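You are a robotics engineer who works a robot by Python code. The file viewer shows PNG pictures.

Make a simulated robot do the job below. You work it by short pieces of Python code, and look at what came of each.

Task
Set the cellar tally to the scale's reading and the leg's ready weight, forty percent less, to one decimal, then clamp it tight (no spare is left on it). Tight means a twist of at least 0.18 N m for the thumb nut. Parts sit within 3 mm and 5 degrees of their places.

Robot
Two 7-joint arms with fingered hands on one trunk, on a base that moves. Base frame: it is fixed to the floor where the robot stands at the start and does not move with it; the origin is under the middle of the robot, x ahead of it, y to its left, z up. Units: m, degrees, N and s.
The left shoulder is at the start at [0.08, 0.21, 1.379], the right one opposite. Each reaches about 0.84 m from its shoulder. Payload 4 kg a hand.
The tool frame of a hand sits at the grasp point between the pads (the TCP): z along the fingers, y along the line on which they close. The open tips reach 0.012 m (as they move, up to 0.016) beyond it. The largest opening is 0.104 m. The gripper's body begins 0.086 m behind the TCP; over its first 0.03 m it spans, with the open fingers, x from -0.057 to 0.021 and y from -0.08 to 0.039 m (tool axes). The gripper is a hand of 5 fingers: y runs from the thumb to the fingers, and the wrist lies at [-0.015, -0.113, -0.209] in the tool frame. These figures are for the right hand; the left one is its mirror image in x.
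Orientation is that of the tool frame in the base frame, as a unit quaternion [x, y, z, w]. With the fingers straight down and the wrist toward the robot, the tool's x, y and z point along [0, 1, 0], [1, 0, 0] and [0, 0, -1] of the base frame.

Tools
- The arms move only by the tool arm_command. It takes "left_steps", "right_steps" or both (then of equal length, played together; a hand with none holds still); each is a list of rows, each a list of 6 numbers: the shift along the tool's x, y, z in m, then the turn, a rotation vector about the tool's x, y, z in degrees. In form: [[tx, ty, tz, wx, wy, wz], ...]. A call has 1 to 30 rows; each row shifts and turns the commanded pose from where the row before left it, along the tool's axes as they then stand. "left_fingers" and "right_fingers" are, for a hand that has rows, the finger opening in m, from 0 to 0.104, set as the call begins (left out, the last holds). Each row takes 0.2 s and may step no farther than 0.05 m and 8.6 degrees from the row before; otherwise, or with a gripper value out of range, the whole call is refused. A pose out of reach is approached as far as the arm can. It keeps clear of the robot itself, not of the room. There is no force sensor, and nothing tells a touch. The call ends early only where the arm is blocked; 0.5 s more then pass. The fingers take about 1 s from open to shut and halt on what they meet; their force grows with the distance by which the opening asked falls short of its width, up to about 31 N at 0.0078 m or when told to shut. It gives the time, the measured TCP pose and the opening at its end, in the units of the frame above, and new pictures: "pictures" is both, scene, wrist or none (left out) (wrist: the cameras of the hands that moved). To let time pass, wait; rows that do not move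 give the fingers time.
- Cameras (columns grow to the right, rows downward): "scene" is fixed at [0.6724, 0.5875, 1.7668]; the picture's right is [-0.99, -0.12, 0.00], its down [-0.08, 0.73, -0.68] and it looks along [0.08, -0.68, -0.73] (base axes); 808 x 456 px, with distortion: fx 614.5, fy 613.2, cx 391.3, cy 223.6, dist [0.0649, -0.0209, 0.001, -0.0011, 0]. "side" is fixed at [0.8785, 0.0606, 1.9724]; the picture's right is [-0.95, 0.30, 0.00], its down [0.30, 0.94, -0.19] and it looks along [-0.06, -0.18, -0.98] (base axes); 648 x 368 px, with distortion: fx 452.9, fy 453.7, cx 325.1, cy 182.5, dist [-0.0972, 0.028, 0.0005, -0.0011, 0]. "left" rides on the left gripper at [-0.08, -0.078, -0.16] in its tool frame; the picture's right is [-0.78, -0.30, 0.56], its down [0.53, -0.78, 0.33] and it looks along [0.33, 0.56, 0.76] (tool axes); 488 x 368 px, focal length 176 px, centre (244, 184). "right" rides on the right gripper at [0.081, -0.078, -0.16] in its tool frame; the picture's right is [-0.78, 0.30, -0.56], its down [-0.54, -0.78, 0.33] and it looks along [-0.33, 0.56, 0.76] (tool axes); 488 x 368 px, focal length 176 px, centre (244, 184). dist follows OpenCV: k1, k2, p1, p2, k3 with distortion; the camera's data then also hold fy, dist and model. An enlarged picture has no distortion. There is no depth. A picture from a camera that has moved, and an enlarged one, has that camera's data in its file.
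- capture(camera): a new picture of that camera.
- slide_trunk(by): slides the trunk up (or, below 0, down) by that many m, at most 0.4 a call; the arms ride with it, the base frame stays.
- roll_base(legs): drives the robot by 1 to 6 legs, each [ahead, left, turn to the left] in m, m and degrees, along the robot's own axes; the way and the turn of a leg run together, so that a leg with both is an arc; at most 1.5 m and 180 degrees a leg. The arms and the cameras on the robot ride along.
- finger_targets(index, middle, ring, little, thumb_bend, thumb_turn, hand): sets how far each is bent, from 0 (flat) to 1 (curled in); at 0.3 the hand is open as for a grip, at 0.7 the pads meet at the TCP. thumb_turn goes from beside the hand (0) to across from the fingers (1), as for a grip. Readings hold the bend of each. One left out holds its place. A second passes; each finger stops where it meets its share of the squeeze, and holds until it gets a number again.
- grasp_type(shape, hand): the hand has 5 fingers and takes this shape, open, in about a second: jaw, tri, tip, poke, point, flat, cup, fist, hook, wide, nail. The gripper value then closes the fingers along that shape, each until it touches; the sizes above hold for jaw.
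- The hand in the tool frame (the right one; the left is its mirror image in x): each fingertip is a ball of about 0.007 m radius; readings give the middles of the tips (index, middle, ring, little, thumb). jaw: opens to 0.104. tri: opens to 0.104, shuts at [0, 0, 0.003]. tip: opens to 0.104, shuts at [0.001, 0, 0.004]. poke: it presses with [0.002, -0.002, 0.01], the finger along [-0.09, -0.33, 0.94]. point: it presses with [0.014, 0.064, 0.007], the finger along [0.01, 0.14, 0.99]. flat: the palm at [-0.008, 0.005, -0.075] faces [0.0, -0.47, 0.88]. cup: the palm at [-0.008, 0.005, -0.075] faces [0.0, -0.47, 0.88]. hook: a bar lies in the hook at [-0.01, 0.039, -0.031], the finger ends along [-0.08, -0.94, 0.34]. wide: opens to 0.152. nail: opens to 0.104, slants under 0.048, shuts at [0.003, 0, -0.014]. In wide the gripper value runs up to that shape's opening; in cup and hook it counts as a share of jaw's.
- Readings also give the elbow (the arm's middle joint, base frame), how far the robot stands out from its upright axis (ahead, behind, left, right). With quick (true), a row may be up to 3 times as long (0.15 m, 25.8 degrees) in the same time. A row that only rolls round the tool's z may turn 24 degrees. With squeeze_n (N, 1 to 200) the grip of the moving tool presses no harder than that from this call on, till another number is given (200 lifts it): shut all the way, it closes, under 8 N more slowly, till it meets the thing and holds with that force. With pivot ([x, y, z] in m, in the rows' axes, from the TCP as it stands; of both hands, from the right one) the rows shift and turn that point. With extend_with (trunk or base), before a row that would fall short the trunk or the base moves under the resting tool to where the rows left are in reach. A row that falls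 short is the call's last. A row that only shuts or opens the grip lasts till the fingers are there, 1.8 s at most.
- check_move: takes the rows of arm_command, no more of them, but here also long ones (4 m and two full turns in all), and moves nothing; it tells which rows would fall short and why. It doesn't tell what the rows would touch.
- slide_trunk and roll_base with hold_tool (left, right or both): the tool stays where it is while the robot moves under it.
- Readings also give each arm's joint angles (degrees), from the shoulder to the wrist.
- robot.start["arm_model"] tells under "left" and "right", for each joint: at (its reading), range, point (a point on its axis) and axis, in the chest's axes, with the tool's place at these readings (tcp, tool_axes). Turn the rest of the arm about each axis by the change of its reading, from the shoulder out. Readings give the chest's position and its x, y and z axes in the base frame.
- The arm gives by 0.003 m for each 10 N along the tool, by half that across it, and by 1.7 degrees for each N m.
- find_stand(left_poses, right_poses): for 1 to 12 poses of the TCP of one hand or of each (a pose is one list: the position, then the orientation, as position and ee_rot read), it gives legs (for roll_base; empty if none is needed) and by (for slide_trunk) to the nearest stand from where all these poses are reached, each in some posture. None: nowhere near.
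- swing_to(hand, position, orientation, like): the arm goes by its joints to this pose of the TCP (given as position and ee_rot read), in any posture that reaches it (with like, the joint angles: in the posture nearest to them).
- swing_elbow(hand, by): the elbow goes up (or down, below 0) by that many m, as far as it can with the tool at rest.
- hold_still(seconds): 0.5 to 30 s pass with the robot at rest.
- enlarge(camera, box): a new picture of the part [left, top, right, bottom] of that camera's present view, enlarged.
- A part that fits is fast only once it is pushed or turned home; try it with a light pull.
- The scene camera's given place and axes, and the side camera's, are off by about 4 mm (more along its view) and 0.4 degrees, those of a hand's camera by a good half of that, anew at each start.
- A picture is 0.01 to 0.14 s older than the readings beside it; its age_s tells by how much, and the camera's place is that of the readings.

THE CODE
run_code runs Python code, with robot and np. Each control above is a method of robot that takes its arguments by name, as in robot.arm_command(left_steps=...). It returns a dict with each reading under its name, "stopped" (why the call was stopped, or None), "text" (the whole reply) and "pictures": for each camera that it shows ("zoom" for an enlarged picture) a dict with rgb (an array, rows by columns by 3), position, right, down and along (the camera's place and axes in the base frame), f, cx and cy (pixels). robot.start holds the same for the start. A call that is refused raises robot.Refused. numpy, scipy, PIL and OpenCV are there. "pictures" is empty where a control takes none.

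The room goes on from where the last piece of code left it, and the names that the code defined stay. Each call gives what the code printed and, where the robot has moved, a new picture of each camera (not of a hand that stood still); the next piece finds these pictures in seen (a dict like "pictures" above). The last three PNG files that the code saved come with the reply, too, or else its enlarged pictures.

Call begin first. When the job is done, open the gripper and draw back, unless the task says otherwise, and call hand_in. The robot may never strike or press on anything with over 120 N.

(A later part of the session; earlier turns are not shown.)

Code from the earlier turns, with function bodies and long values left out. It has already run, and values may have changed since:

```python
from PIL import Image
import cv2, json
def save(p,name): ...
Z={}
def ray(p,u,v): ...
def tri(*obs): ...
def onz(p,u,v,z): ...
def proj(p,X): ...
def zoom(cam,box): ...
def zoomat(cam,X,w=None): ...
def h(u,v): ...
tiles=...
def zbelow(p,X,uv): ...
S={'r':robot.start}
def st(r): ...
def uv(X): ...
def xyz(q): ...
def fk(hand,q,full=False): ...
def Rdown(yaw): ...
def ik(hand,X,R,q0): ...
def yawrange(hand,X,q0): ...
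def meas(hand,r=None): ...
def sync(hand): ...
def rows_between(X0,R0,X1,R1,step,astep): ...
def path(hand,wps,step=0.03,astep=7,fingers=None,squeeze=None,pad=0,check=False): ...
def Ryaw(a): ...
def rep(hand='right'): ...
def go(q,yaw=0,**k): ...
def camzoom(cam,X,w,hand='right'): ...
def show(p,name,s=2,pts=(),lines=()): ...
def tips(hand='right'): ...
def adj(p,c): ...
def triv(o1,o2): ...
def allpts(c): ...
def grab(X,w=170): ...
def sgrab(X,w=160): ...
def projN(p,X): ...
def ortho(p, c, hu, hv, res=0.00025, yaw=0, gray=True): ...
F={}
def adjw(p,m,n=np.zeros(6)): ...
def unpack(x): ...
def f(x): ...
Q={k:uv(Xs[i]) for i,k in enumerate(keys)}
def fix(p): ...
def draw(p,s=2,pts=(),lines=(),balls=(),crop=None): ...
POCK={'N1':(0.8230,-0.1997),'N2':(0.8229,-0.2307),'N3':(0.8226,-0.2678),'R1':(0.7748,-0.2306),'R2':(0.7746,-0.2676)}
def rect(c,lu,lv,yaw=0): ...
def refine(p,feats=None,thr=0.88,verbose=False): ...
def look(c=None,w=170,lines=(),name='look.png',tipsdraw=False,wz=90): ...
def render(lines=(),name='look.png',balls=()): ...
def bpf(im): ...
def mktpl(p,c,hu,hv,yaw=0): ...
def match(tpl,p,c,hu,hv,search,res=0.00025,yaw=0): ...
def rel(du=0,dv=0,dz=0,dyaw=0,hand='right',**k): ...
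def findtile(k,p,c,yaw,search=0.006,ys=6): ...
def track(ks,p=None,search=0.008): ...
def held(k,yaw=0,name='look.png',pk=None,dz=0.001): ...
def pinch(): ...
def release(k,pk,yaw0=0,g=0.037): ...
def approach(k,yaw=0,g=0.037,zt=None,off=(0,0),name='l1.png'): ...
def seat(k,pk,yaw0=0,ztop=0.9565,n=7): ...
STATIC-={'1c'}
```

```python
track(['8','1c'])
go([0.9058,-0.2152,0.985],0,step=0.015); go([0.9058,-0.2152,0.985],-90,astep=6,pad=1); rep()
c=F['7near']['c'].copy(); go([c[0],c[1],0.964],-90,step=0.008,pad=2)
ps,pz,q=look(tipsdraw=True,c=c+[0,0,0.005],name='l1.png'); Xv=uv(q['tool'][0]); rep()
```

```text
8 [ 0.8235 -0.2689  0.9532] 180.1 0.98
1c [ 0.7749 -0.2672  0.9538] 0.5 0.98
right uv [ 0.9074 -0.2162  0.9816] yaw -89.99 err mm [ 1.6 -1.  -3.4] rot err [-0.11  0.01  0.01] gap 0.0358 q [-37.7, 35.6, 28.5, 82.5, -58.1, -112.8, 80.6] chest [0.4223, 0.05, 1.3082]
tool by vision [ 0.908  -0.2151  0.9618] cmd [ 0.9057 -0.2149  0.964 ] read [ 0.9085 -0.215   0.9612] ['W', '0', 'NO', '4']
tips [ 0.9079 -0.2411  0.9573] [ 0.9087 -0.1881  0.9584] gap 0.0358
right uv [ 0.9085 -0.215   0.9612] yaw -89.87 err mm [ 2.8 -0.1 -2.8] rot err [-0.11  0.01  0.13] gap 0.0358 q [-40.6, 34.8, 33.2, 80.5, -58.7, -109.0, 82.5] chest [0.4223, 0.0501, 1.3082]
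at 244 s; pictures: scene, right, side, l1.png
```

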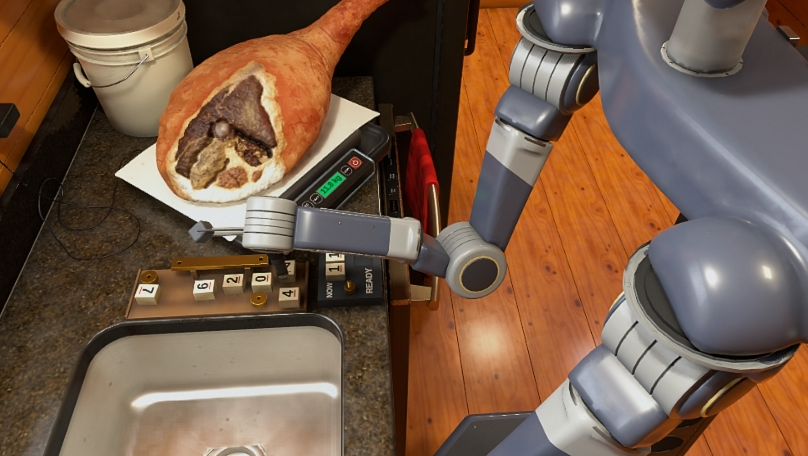

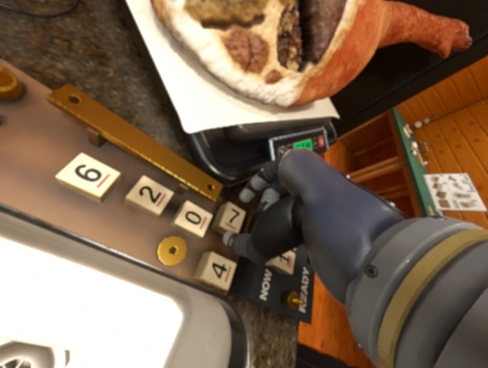

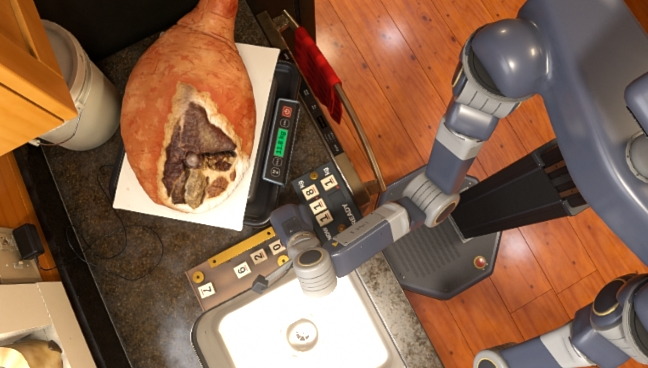

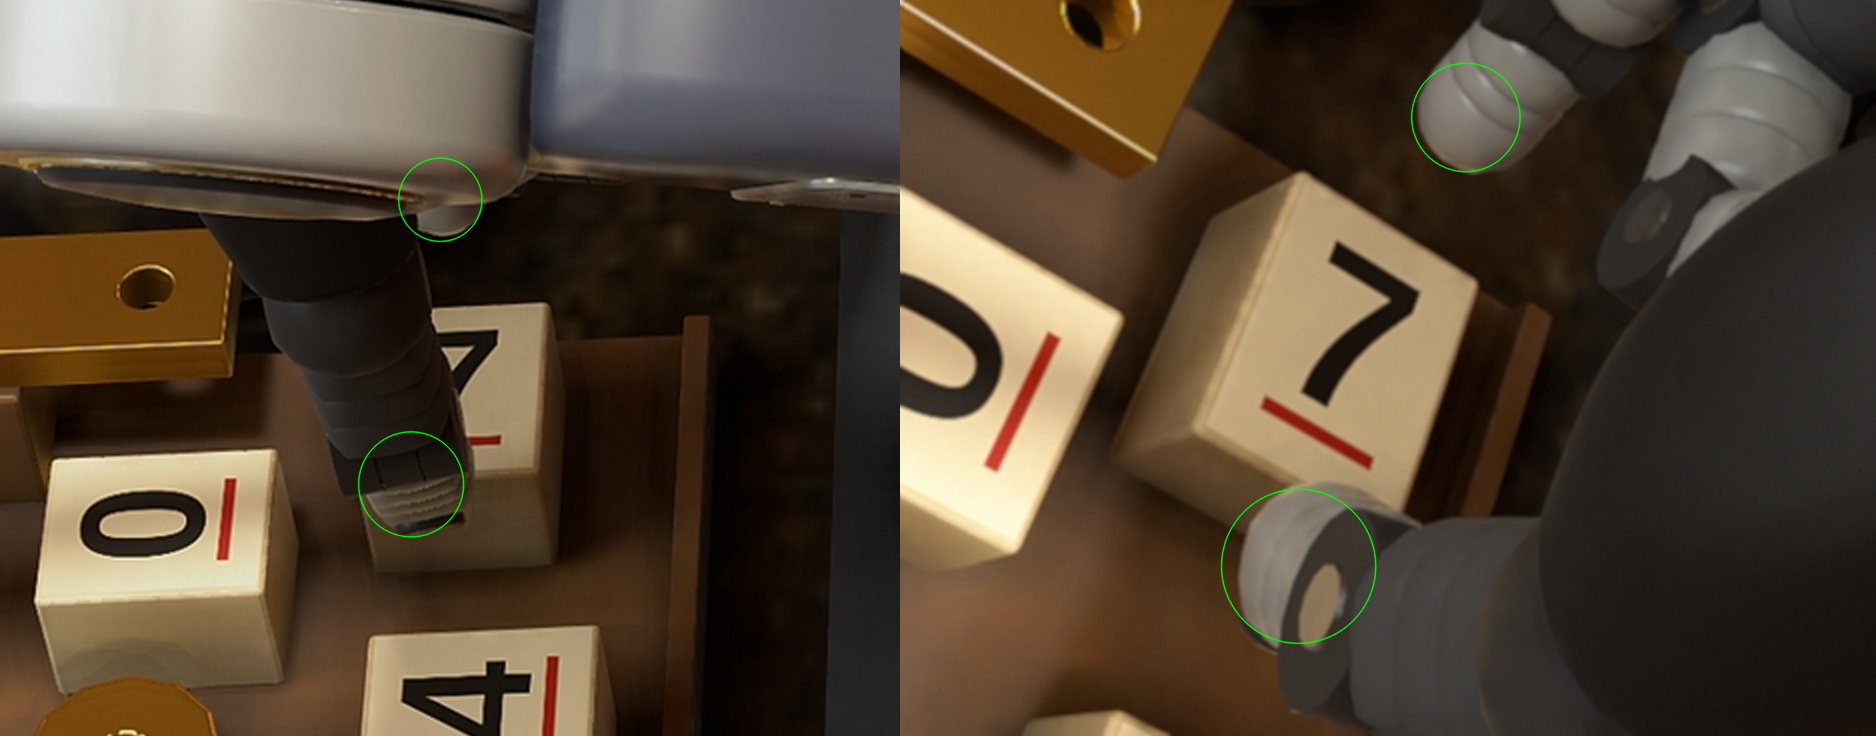

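```python
rel(-0.001,0.0003,-0.0163,step=0.003,pad=1); look(tipsdraw=True,c=c+[0,0,0.002],name='l1.png'); STATIC-={'7near'}
pinch(); rel(0,0,0.015,step=0.005); rel(0,0,0.025,step=0.012)
rel(0,0,0,90,astep=6); go([0.90,-0.215,1.005],0,step=0.015)
go([0.7758,-0.2285,1.005],0,step=0.025); go([0.7758,-0.2285,0.980],0,step=0.01,pad=2); rep()
held('7near',yaw=90,pk='R1',name='l2.png',dz=0)
```

```text
tool by vision [ 0.9051 -0.2147  0.9443] cmd [ 0.9047 -0.2146  0.9477] read [ 0.9066 -0.2152  0.9451] ['W', '7near', '0', 'NO', '4']
tips [ 0.9049 -0.2407  0.9398] [ 0.9058 -0.1877  0.9409] gap 0.0358
gap 0.0282
right uv [ 0.7783 -0.2301  0.9768] yaw 0.03 err mm [ 2.5 -1.6 -3.2] rot err [ 0.16 -0.01  0.03] gap 0.027 q [-41.0, -18.6, 36.9, 133.4, 5.2, -81.3, 10.7] chest [0.4216, 0.048, 1.3096]
tool by vision [ 0.7779 -0.2289  0.9754] cmd [ 0.7758 -0.2285  0.98  ] read [ 0.7783 -0.2301  0.9768] ['DY', '1a', 'RE']
tips [ 0.7988 -0.2292  0.9713] [ 0.7568 -0.2296  0.9731] gap 0.027
tile top [ 0.777  -0.2291  0.9773] miss mm 0.15 yaw 89.51 88.82 score 0.95 0.94 rel tool [-0.0009 -0.0001  0.0019]
to pocket mm [-2.19 -1.55] bottom above board 16.9
at 257 s; pictures: scene, right, side, l1.png, l2.png
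```

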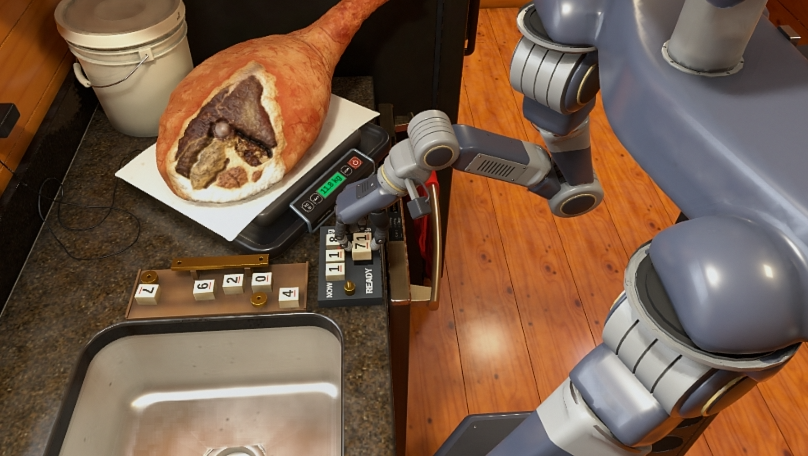

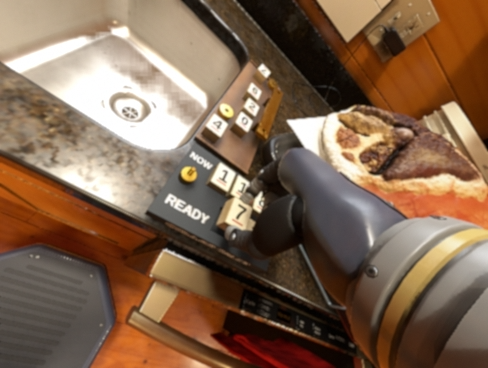

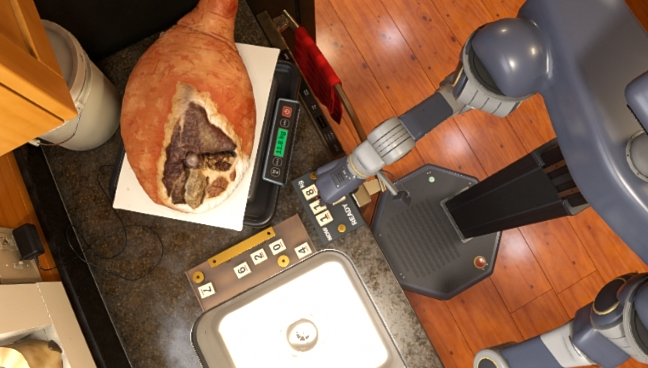

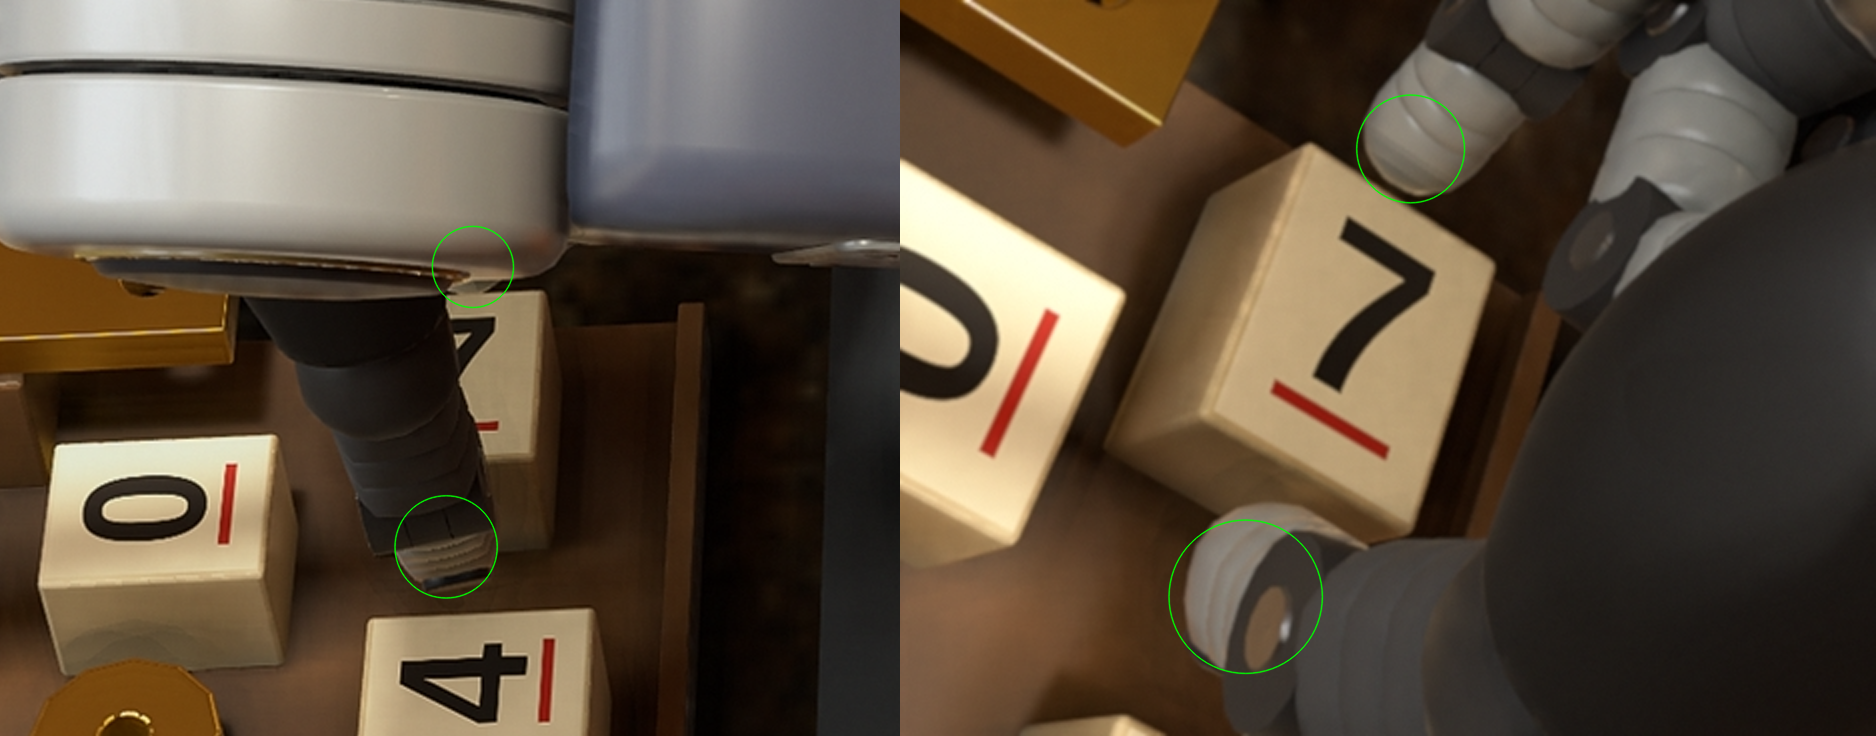

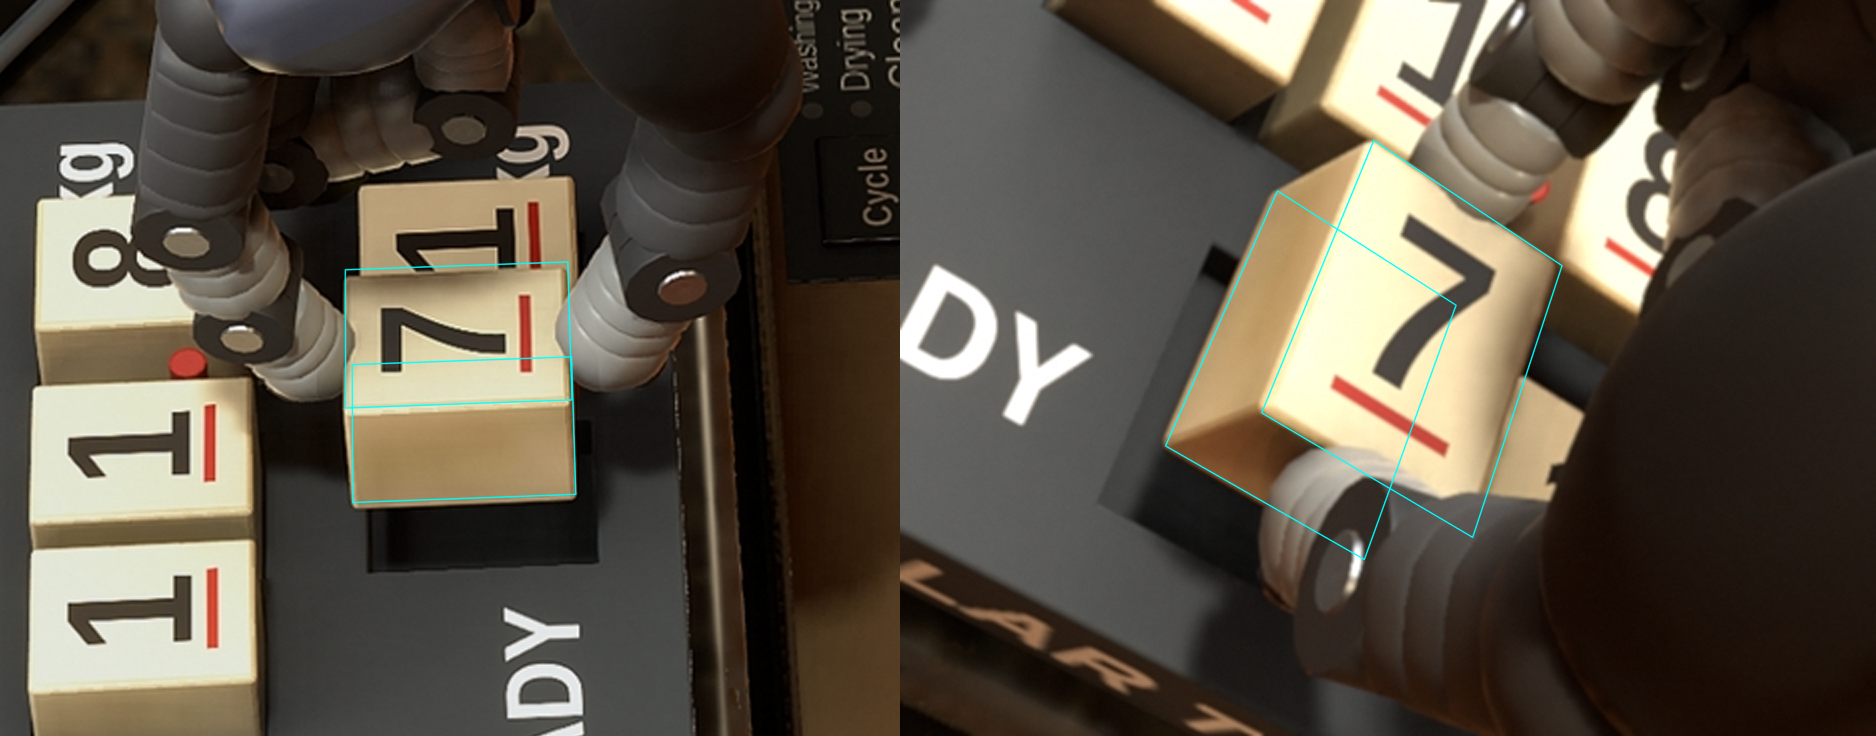

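```python
POCK['R1x']=(0.7748,-0.2309)
seat('7near','R1x',yaw0=90,ztop=0.9572)
```

```text
tool by vision [ 0.7737 -0.2309  0.9617] cmd [ 0.7736 -0.2303  0.9649] read [ 0.7746 -0.2312  0.9624] ['DY', 'RE']
tips [ 0.7946 -0.2309  0.9576] [ 0.7531 -0.2338  0.9586] gap 0.0275
tile top [ 0.7748 -0.2325  0.9628] miss mm 0.41 yaw 93.46 93.57 score 0.96 0.94 rel tool [ 0.0011 -0.0016  0.001 ]
to pocket mm [0.01 1.65] bottom above board 2.4
tool by vision [ 0.7759 -0.2299  0.9636] cmd [ 0.7736 -0.2295  0.9649] read [ 0.7759 -0.2301  0.9636] ['DY', '1a', 'RE']
tips [ 0.7968 -0.2305  0.9595] [ 0.7549 -0.2304  0.9616] gap 0.0283
tile top [ 0.7746 -0.2312  0.9635] miss mm 0.03 yaw 91.31 90.85 score 0.97 0.94 rel tool [-0.0013 -0.0013 -0.0001]
to pocket mm [0.19 0.29] bottom above board 3.1
tool by vision [ 0.7759 -0.2292  0.9622] cmd [ 0.7737 -0.2294  0.9649] read [ 0.776  -0.2298  0.9633] ['DY', '1a', 'RE']
tips [ 0.7967 -0.2301  0.958 ] [ 0.7548 -0.2293  0.9602] gap 0.0283
tile top [ 0.7747 -0.231   0.9631] miss mm 0.11 yaw 90.45 89.83 score 0.96 0.95 rel tool [-0.0012 -0.0018  0.0009]
to pocket mm [0.11 0.13] bottom above board 2.7
tool by vision [ 0.7746 -0.2314  0.957 ] cmd [ 0.7737 -0.2294  0.959 ] read [ 0.7753 -0.2312  0.9571] ['DY', 'RE']
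tips [ 0.7954 -0.2323  0.9527] [ 0.7532 -0.2312  0.9544] gap 0.0274
tile top [ 0.7745 -0.2308  0.9568] miss mm 0.09 yaw 89.1 88.9 score 0.97 0.96 rel tool [-0.0001  0.0006 -0.0002]
to pocket mm [ 0.29 -0.12] bottom above board -3.6
right uv [ 0.7753 -0.2312  0.9571] yaw -1.6 err mm [ 1.6 -1.9 -1.9] rot err [-0.13  0.34  0.06] gap 0.0274 q [-40.0, -22.2, 33.4, 131.0, 3.3, -76.1, 14.9] chest [0.4215, 0.0479, 1.3096]
at 262 s; pictures: scene, right, side, l1.png, l2.png
```

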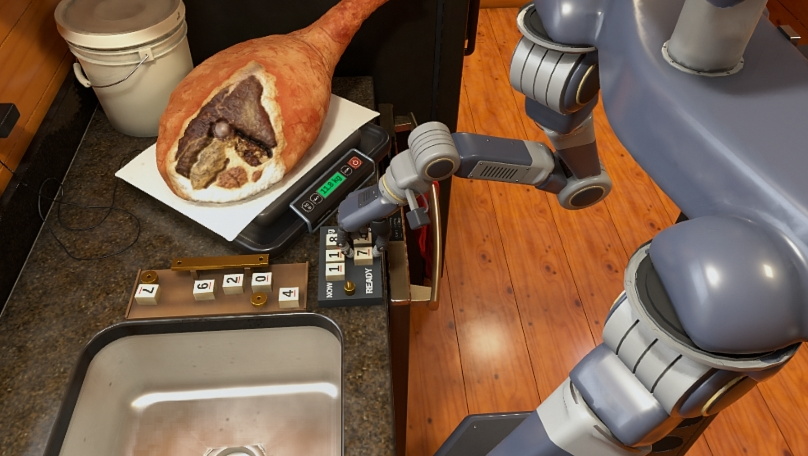

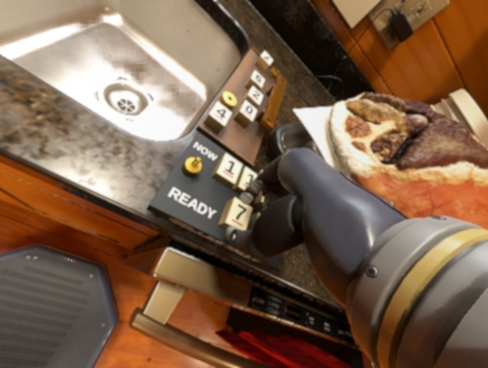

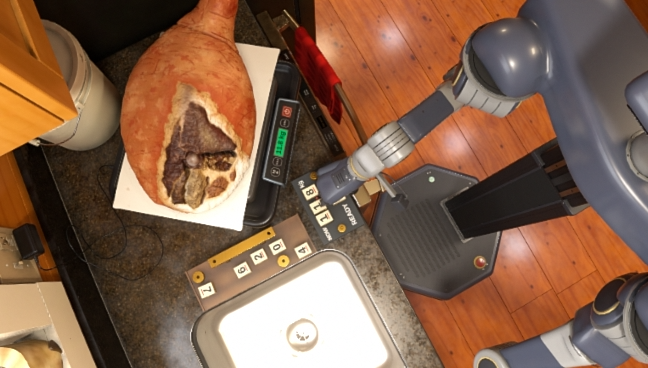

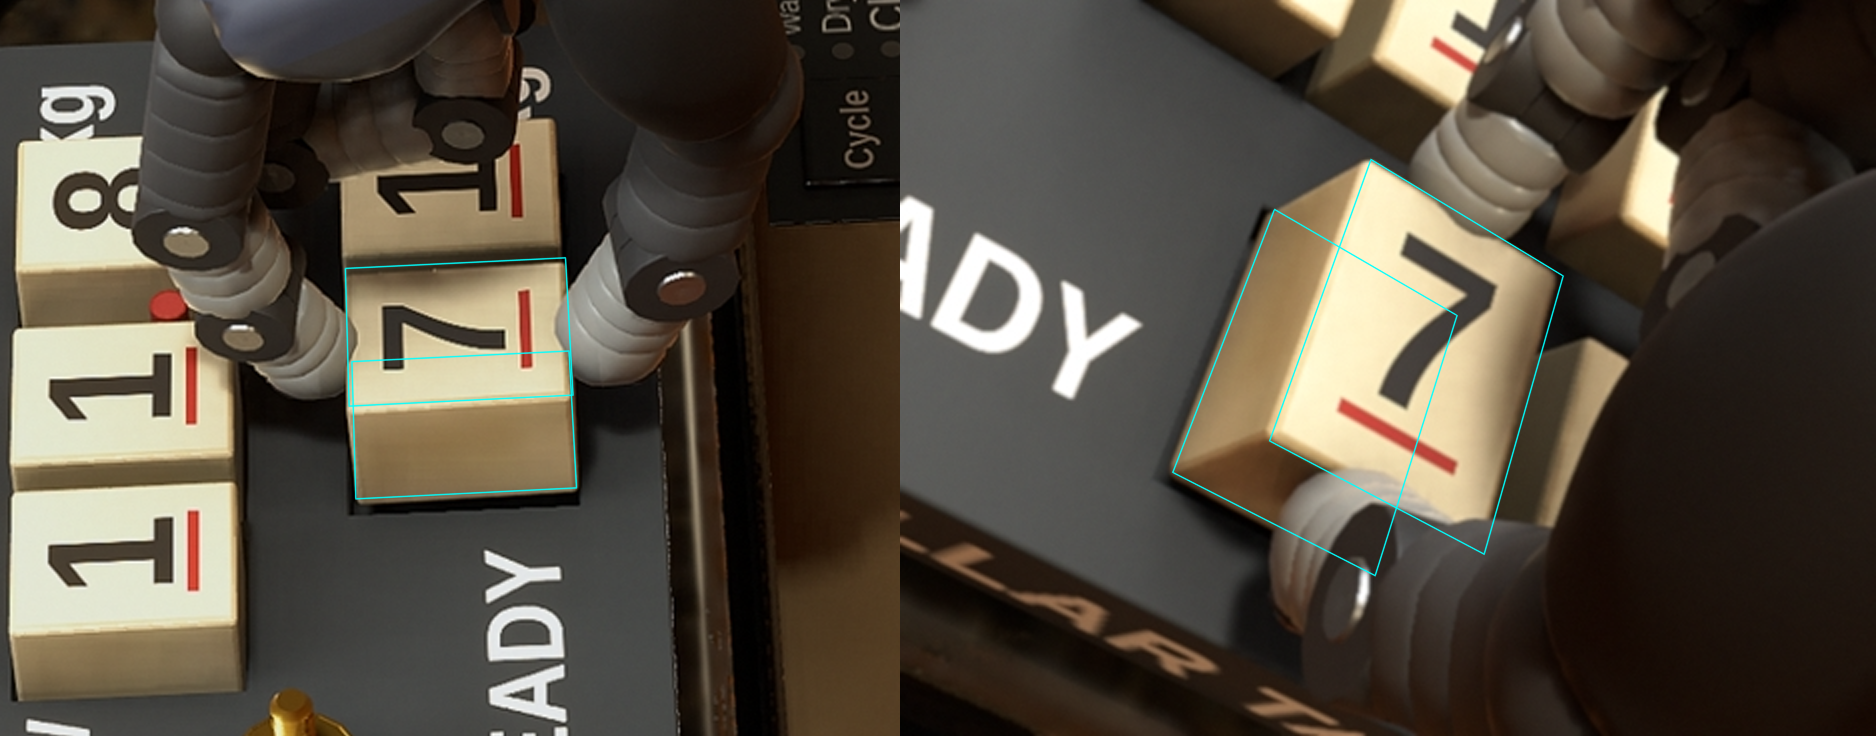

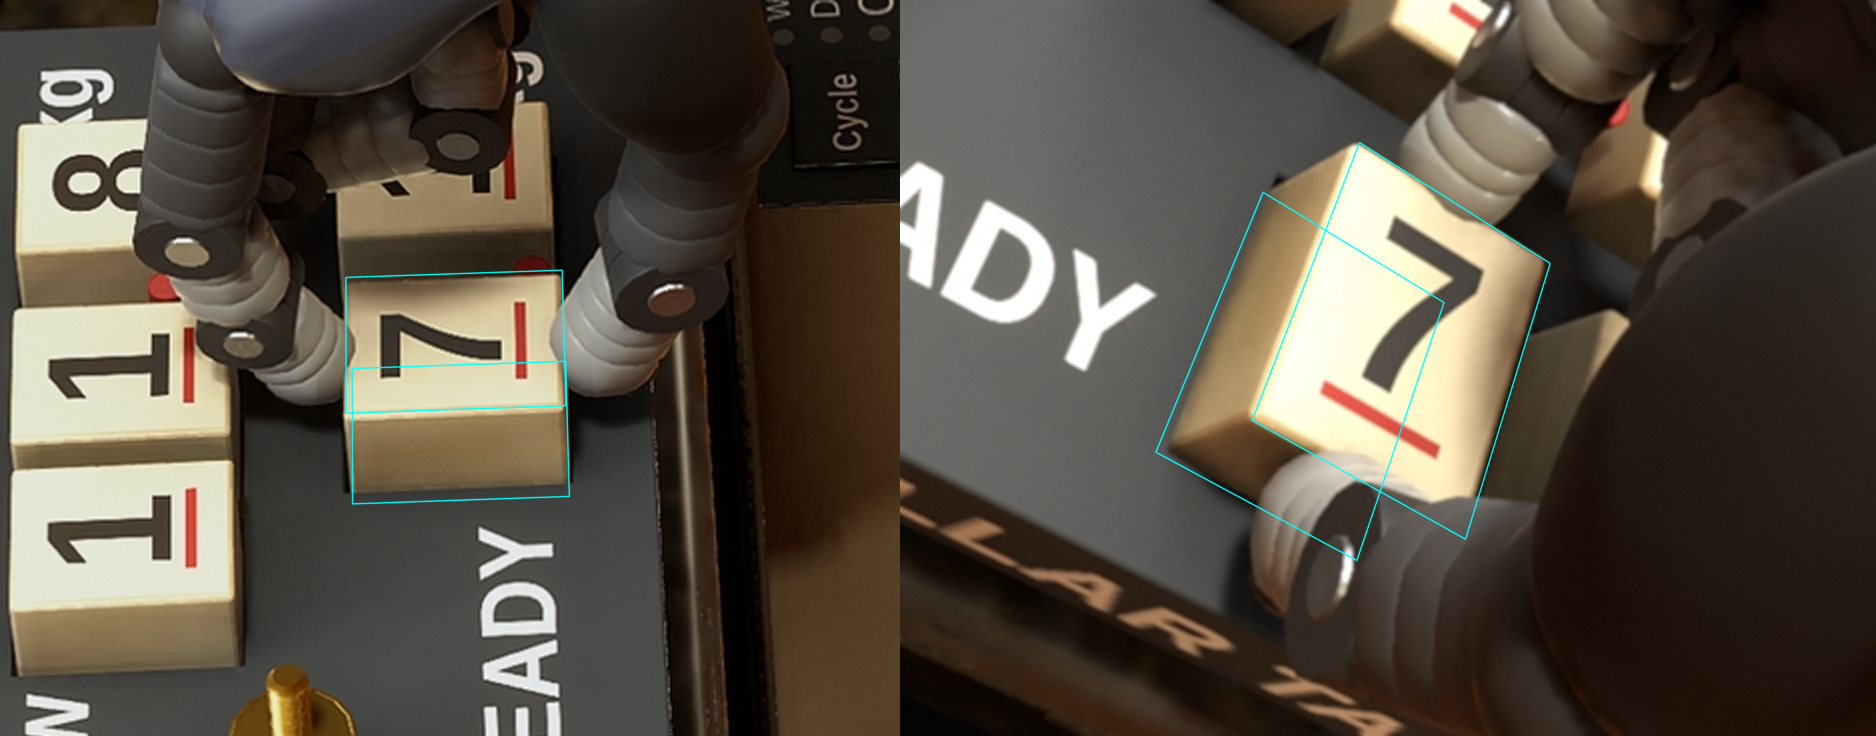

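```python
release('7near','R1x',90,g=0.033)
go([0.80,-0.06,1.06],0,fingers=0.036,pad=1)
def board_check(name='chk.png'):
    ps=fix(sgrab([0.80,-0.235,0.95],150)); pd=fix(camzoom('side',xyz([0.80,-0.235,0.95]),150))
    for k in ['1a','1b','8','7near','1c']:
        c=F[k]['c'].copy()
        for it in range(2):
            c1,a1,s1=findtile(k,ps,c,F[k]['yaw']); c2,a2,s2=findtile(k,pd,c,F[k]['yaw'])
            if c1 is None or c2 is None: break
            c=uv(tri((ps,*proj(ps,xyz(c1))),(pd,*proj(pd,xyz(c2))))[0])
        print(k,c,a1 and round(a1,1),a2 and round(a2,1),round(s1,2),round(s2,2))
        if min(s1,s2)>0.8: F[k]['c'],F[k]['yaw']=c,(a1+a2)/2
    for k in ['NO','RE','kg1','kg2']:
        f_=F[k]; c,s_=match(f_['tpl'],pd,f_['c'],f_['hu'],f_['hv'],0.006); print(k,None if c is None else ((c-f_['c'])*1000).round(1),round(s_,2),end='; ')
    Image.fromarray(np.hstack([ps['rgb'][:455],cv2.resize(pd['rgb'],(800,455))])).save(name); return ps,pd
ps,pd=board_check()
pt=fix(camzoom('side',xyz([1.03,-0.21,0.95]),150)); pts_=fix(sgrab([1.03,-0.21,0.95],190))
BAR=np.array([Q['holefar'],Q['holenear']])
Image.fromarray(draw(pt,2,pts=[xyz(Q[k]) for k in ['holefar','holenear','nutfar','nutnear']])).save('bar.png')
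```

```text
tool by vision [ 0.7746 -0.2315  0.957 ] cmd [ 0.7737 -0.2294  0.959 ] read [ 0.7753 -0.2312  0.9571] ['DY', 'RE']
tips [ 0.7976 -0.2321  0.9524] [ 0.751  -0.2311  0.954 ] gap 0.0322
tile top [ 0.7744 -0.2313  0.9535] miss mm 0.12 yaw 89.6 89.28 score 0.96 0.95 rel tool [-0.0001  0.0002 -0.0034]
to pocket mm [0.38 0.4 ] bottom above board -6.9
1a [ 0.8258 -0.1982  0.9667] -6.0 -0.1 0.1 0.97
1b [ 0.8215 -0.2328  0.9396] 1.3 0.2 0.1 0.98
8 [ 0.8235 -0.2689  0.9532] None 180.3 0 0.96
7near [ 0.7738 -0.2308  0.958 ] 90.2 89.3 0.11 0.96
1c [ 0.78   -0.264   0.9707] 6.5 0.3 0.1 0.95
NO [-0.1  0.1  0. ] 0.96; RE [-0.1  0.   0. ] 0.94; kg1 [-0.1 -0.   0. ] 0.96; kg2 [-0.1 -0.1  0. ] 0.95;
at 267 s; pictures: scene, right, side, l2.png, chk.png, bar.png
```

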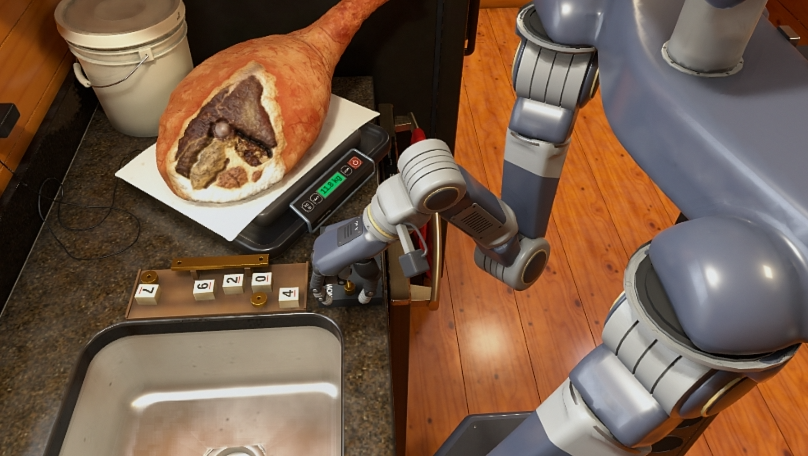

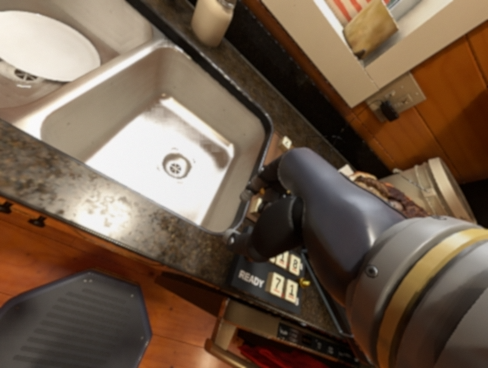

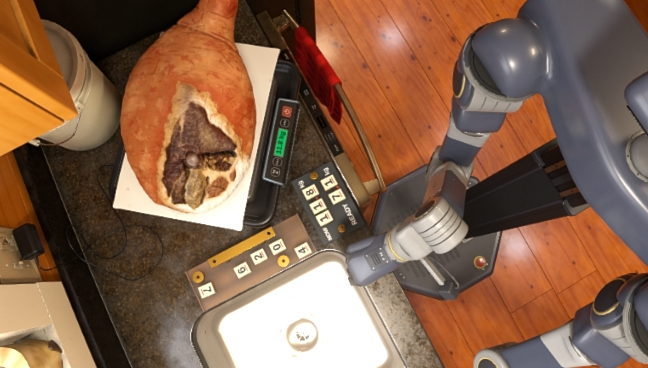

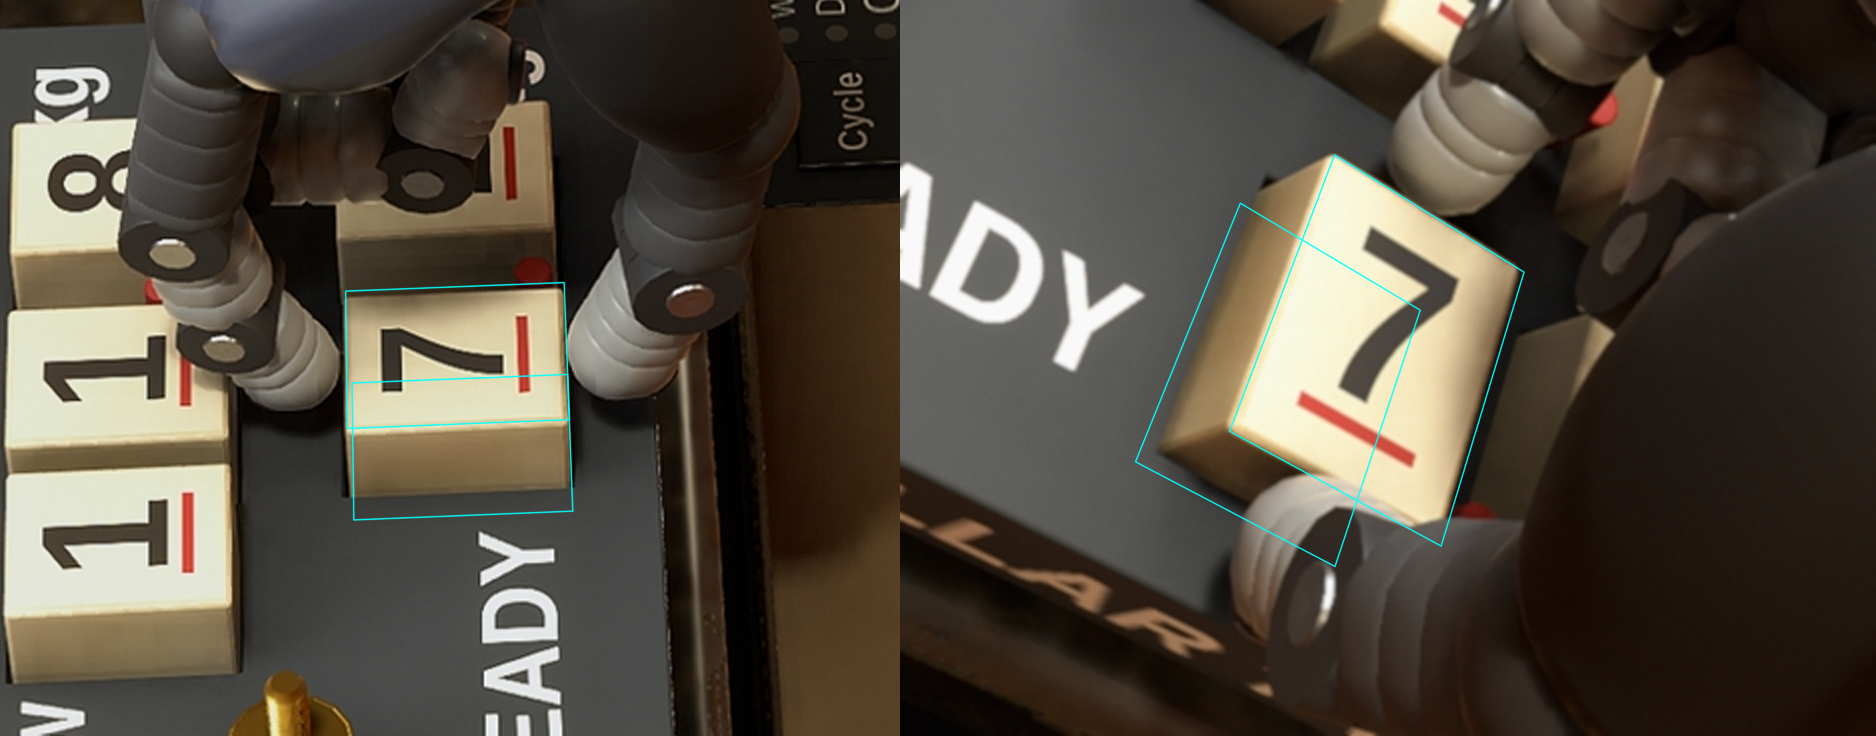

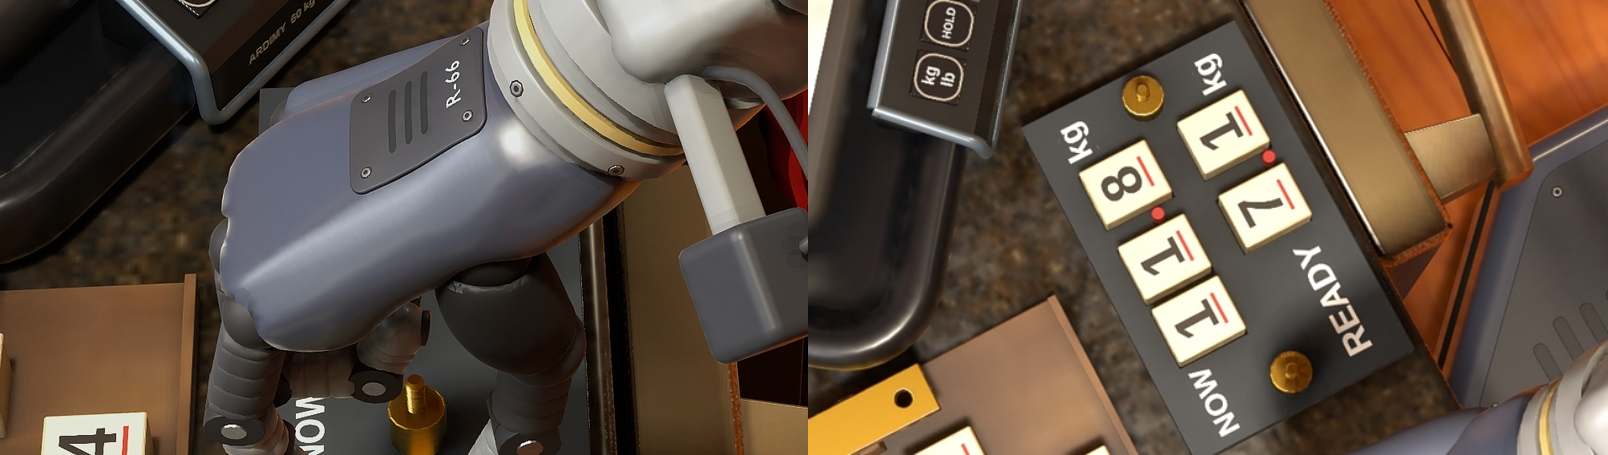

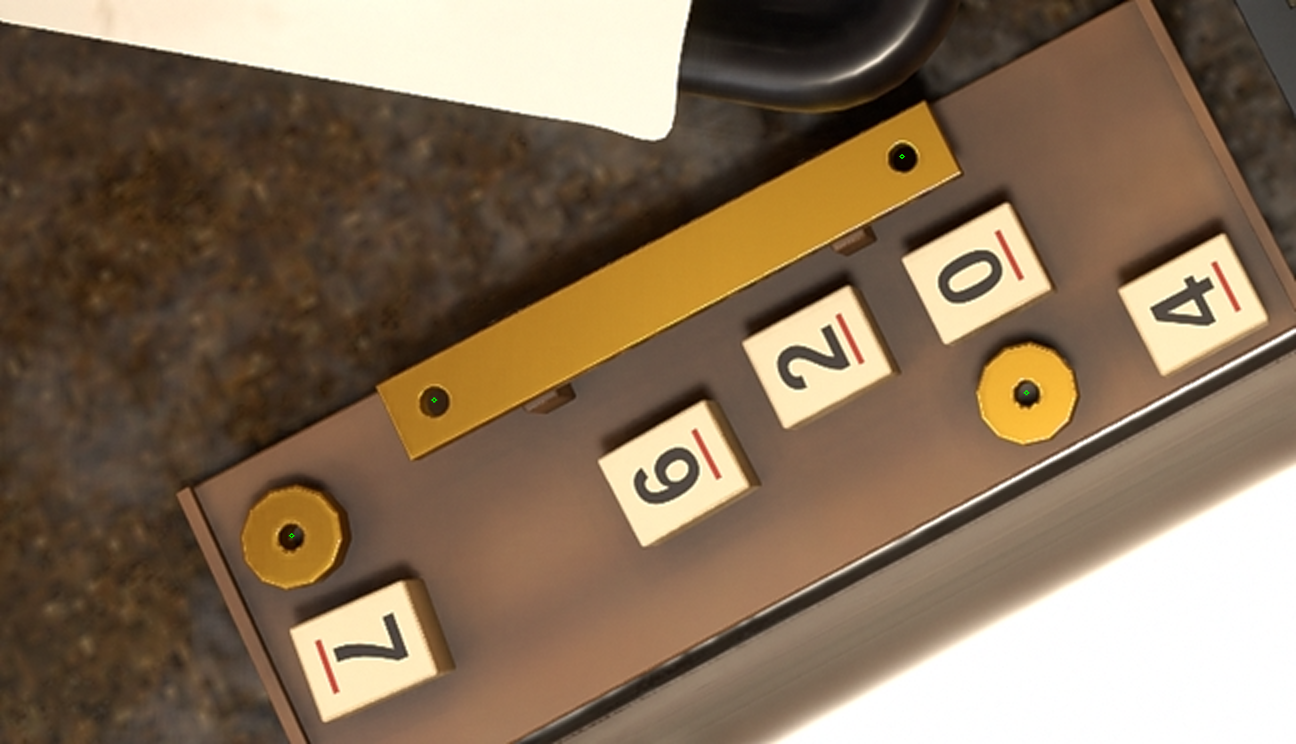

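```python
Xp=uv(tri((Z['sc_tf'],*h(890,119)),(Z['sd_tf'],*h(573,138)))[0]); print('paper corner',Xp)
for px in [(540,133),(500,122),(400,104),(300,87),(580,120),(588,50)]: print(uv(onz(Z['sd_tf'],*h(*px),Xp[2])))
Cb=np.array([uv(tri((Z['sc_tf'],*h(*s_)),(Z['sd_tf'],*h(*d)))[0]) for s_,d in zip(*tiles['bar'])]); print(Cb)
X=xyz(Cb[3]); print('bar bottom',zbelow(Z['sc_tf'],X,(394,372)))
X=xyz(Q['nutnear']); print('nut',Q['nutnear'])
go([0.86,-0.17,1.04],0)
r=st(robot.grasp_type(shape='tri',hand='right'))
for g in [0.028,0.02]:
    rel(fingers=g,pad=4); print(S['r']['right_finger_gap'],S['r']['right_fingertips'])
look(tipsdraw=True,name='l1.png',wz=110)
```

```text
paper corner [ 1.0002 -0.2595  0.9707]
[ 1.0078 -0.2657  0.9707]
[ 1.0171 -0.2744  0.9707]
[ 1.0415 -0.2935  0.9707]
[ 1.066  -0.3124  0.9707]
[ 0.9954 -0.2636  0.9707]
[ 0.984  -0.2815  0.9707]
[[ 1.0971 -0.2398  0.9556]
 [ 0.9374 -0.2393  0.9553]
 [ 0.937  -0.2179  0.9556]
 [ 1.0967 -0.2187  0.9551]]
bar bottom (np.float64(0.948418477572791), np.float64(0.7114698973171459))
nut [ 0.9494 -0.16    0.9379]
0.0305 [[0.0082, 0.0216, 0.0043], [-0.0085, 0.0215, 0.0032], [-0.0253, -0.0072, -0.0552], [-0.036, -0.0081, -0.062], [0.0, -0.0214, 0.003]]
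0.0219 [[0.009, 0.0163, 0.0038], [-0.0096, 0.0173, 0.0026], [-0.0253, -0.0072, -0.0552], [-0.0363, -0.0083, -0.0617], [0.0004, -0.018, 0.003]]
tool by vision [ 0.8611 -0.1696  1.038 ] cmd [ 0.86 -0.17  1.04] read [ 0.8618 -0.1691  1.0382] ['W', 'NO', '4']
tips [ 0.8774 -0.1606  1.0342] [ 0.8431 -0.1692  1.035 ] gap 0.0219
at 273 s; pictures: scene, right, side, l1.png
```

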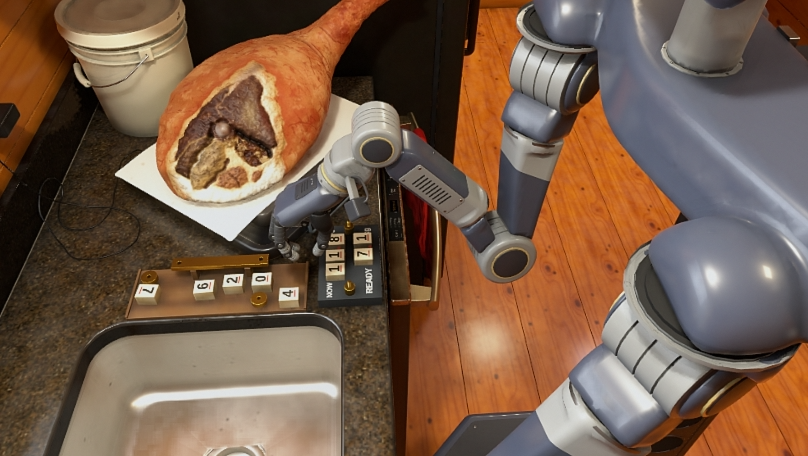

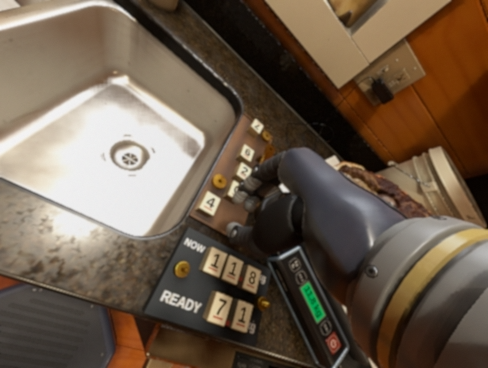

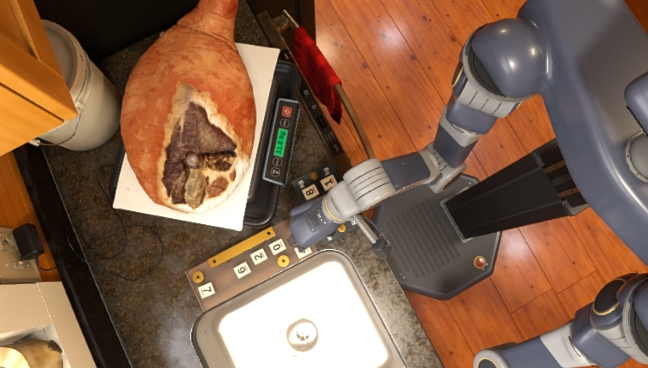

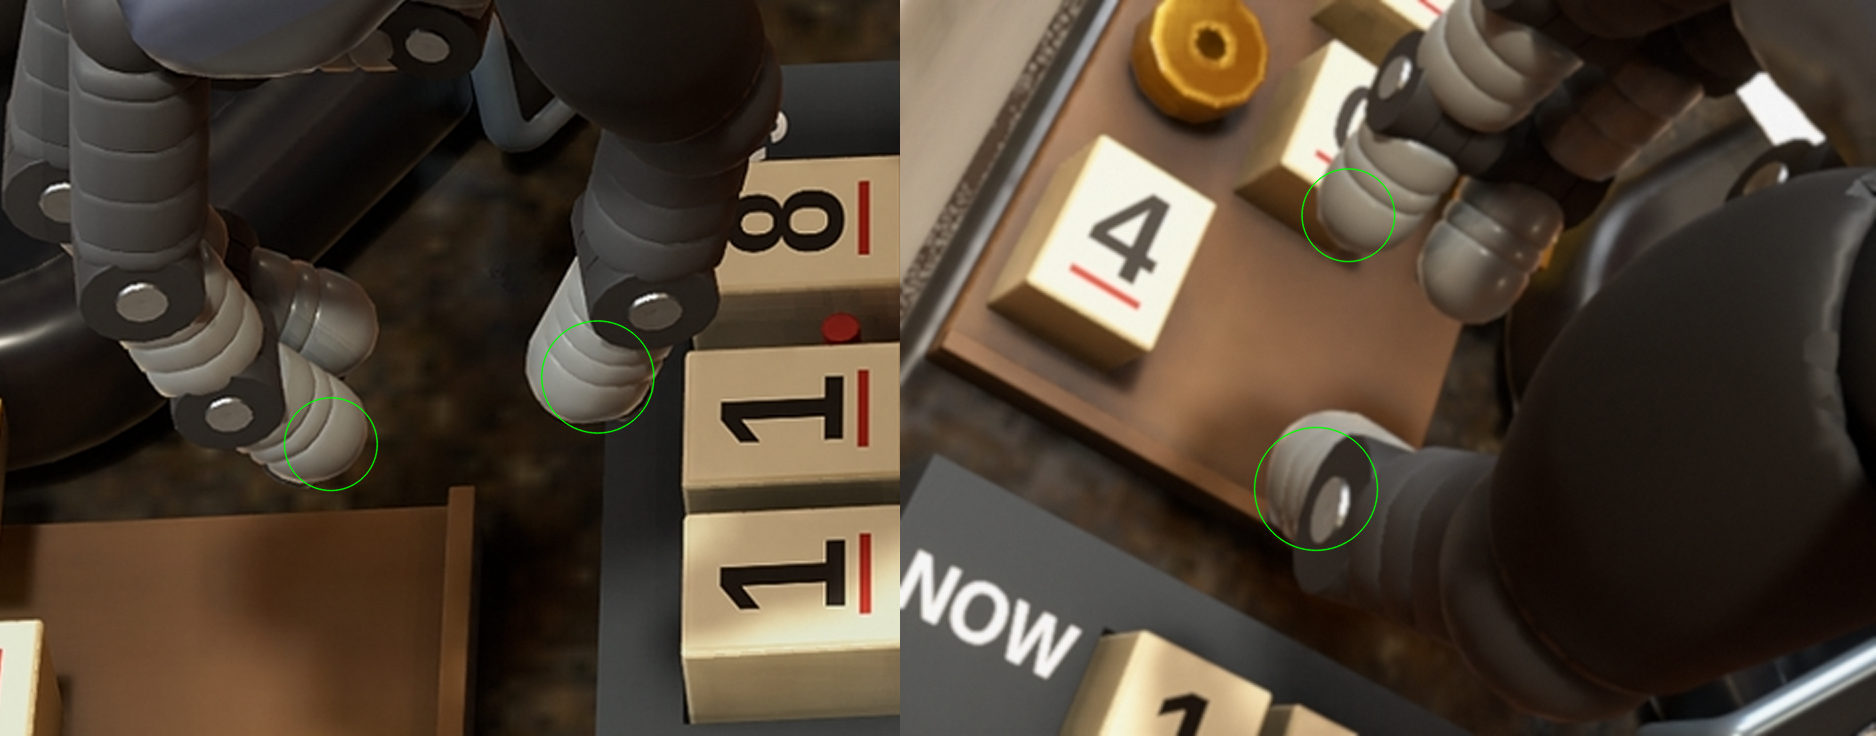

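```python
st(robot.grasp_type(shape='tip',hand='right'))
print(path('right',[(xyz([1.0,-0.215,1.01]),Ryaw(-45)),(xyz([1.018,-0.229,0.99]),Ryaw(-90)),(xyz([1.018,-0.229,0.955]),Ryaw(-90))],check=True))
go([0.98,-0.20,1.02],-30,fingers=0.026); go([1.0,-0.21,1.005],-90,astep=6); go([1.017,-0.2285,0.995],-90,step=0.01); go([1.017,-0.2285,0.976],-90,step=0.006,pad=2); rep()
ps,pz,q=look(tipsdraw=True,c=[1.017,-0.229,0.96],name='l1.png',w=220,wz=110)
```

```text
every row is in reach
right fingertips at the last pose, as now bent (base frame): [[1.055, -0.102, 0.95], [1.034, -0.041, 0.997], [1.018, -0.042, 1.008], [1.007, -0.043, 1.014], [1.034, 0.012, 0.951]]
right uv [ 1.017  -0.2283  0.9746] yaw -89.87 err mm [ 0.   0.2 -1.4] rot err [-0.24 -0.09  0.13] gap 0.0285 q [-27.8, 54.7, 34.7, 50.5, -65.5, -97.7, 86.3] chest [0.4235, 0.0485, 1.3082]
tool by vision [ 1.017  -0.2283  0.9746] cmd [ 1.017  -0.2285  0.976 ] read [ 1.017  -0.2283  0.9746] None
tips [ 1.0177 -0.2487  0.9698] [ 1.0171 -0.2076  0.9715] gap 0.0285
at 280 s; pictures: scene, right, side, l1.png
```

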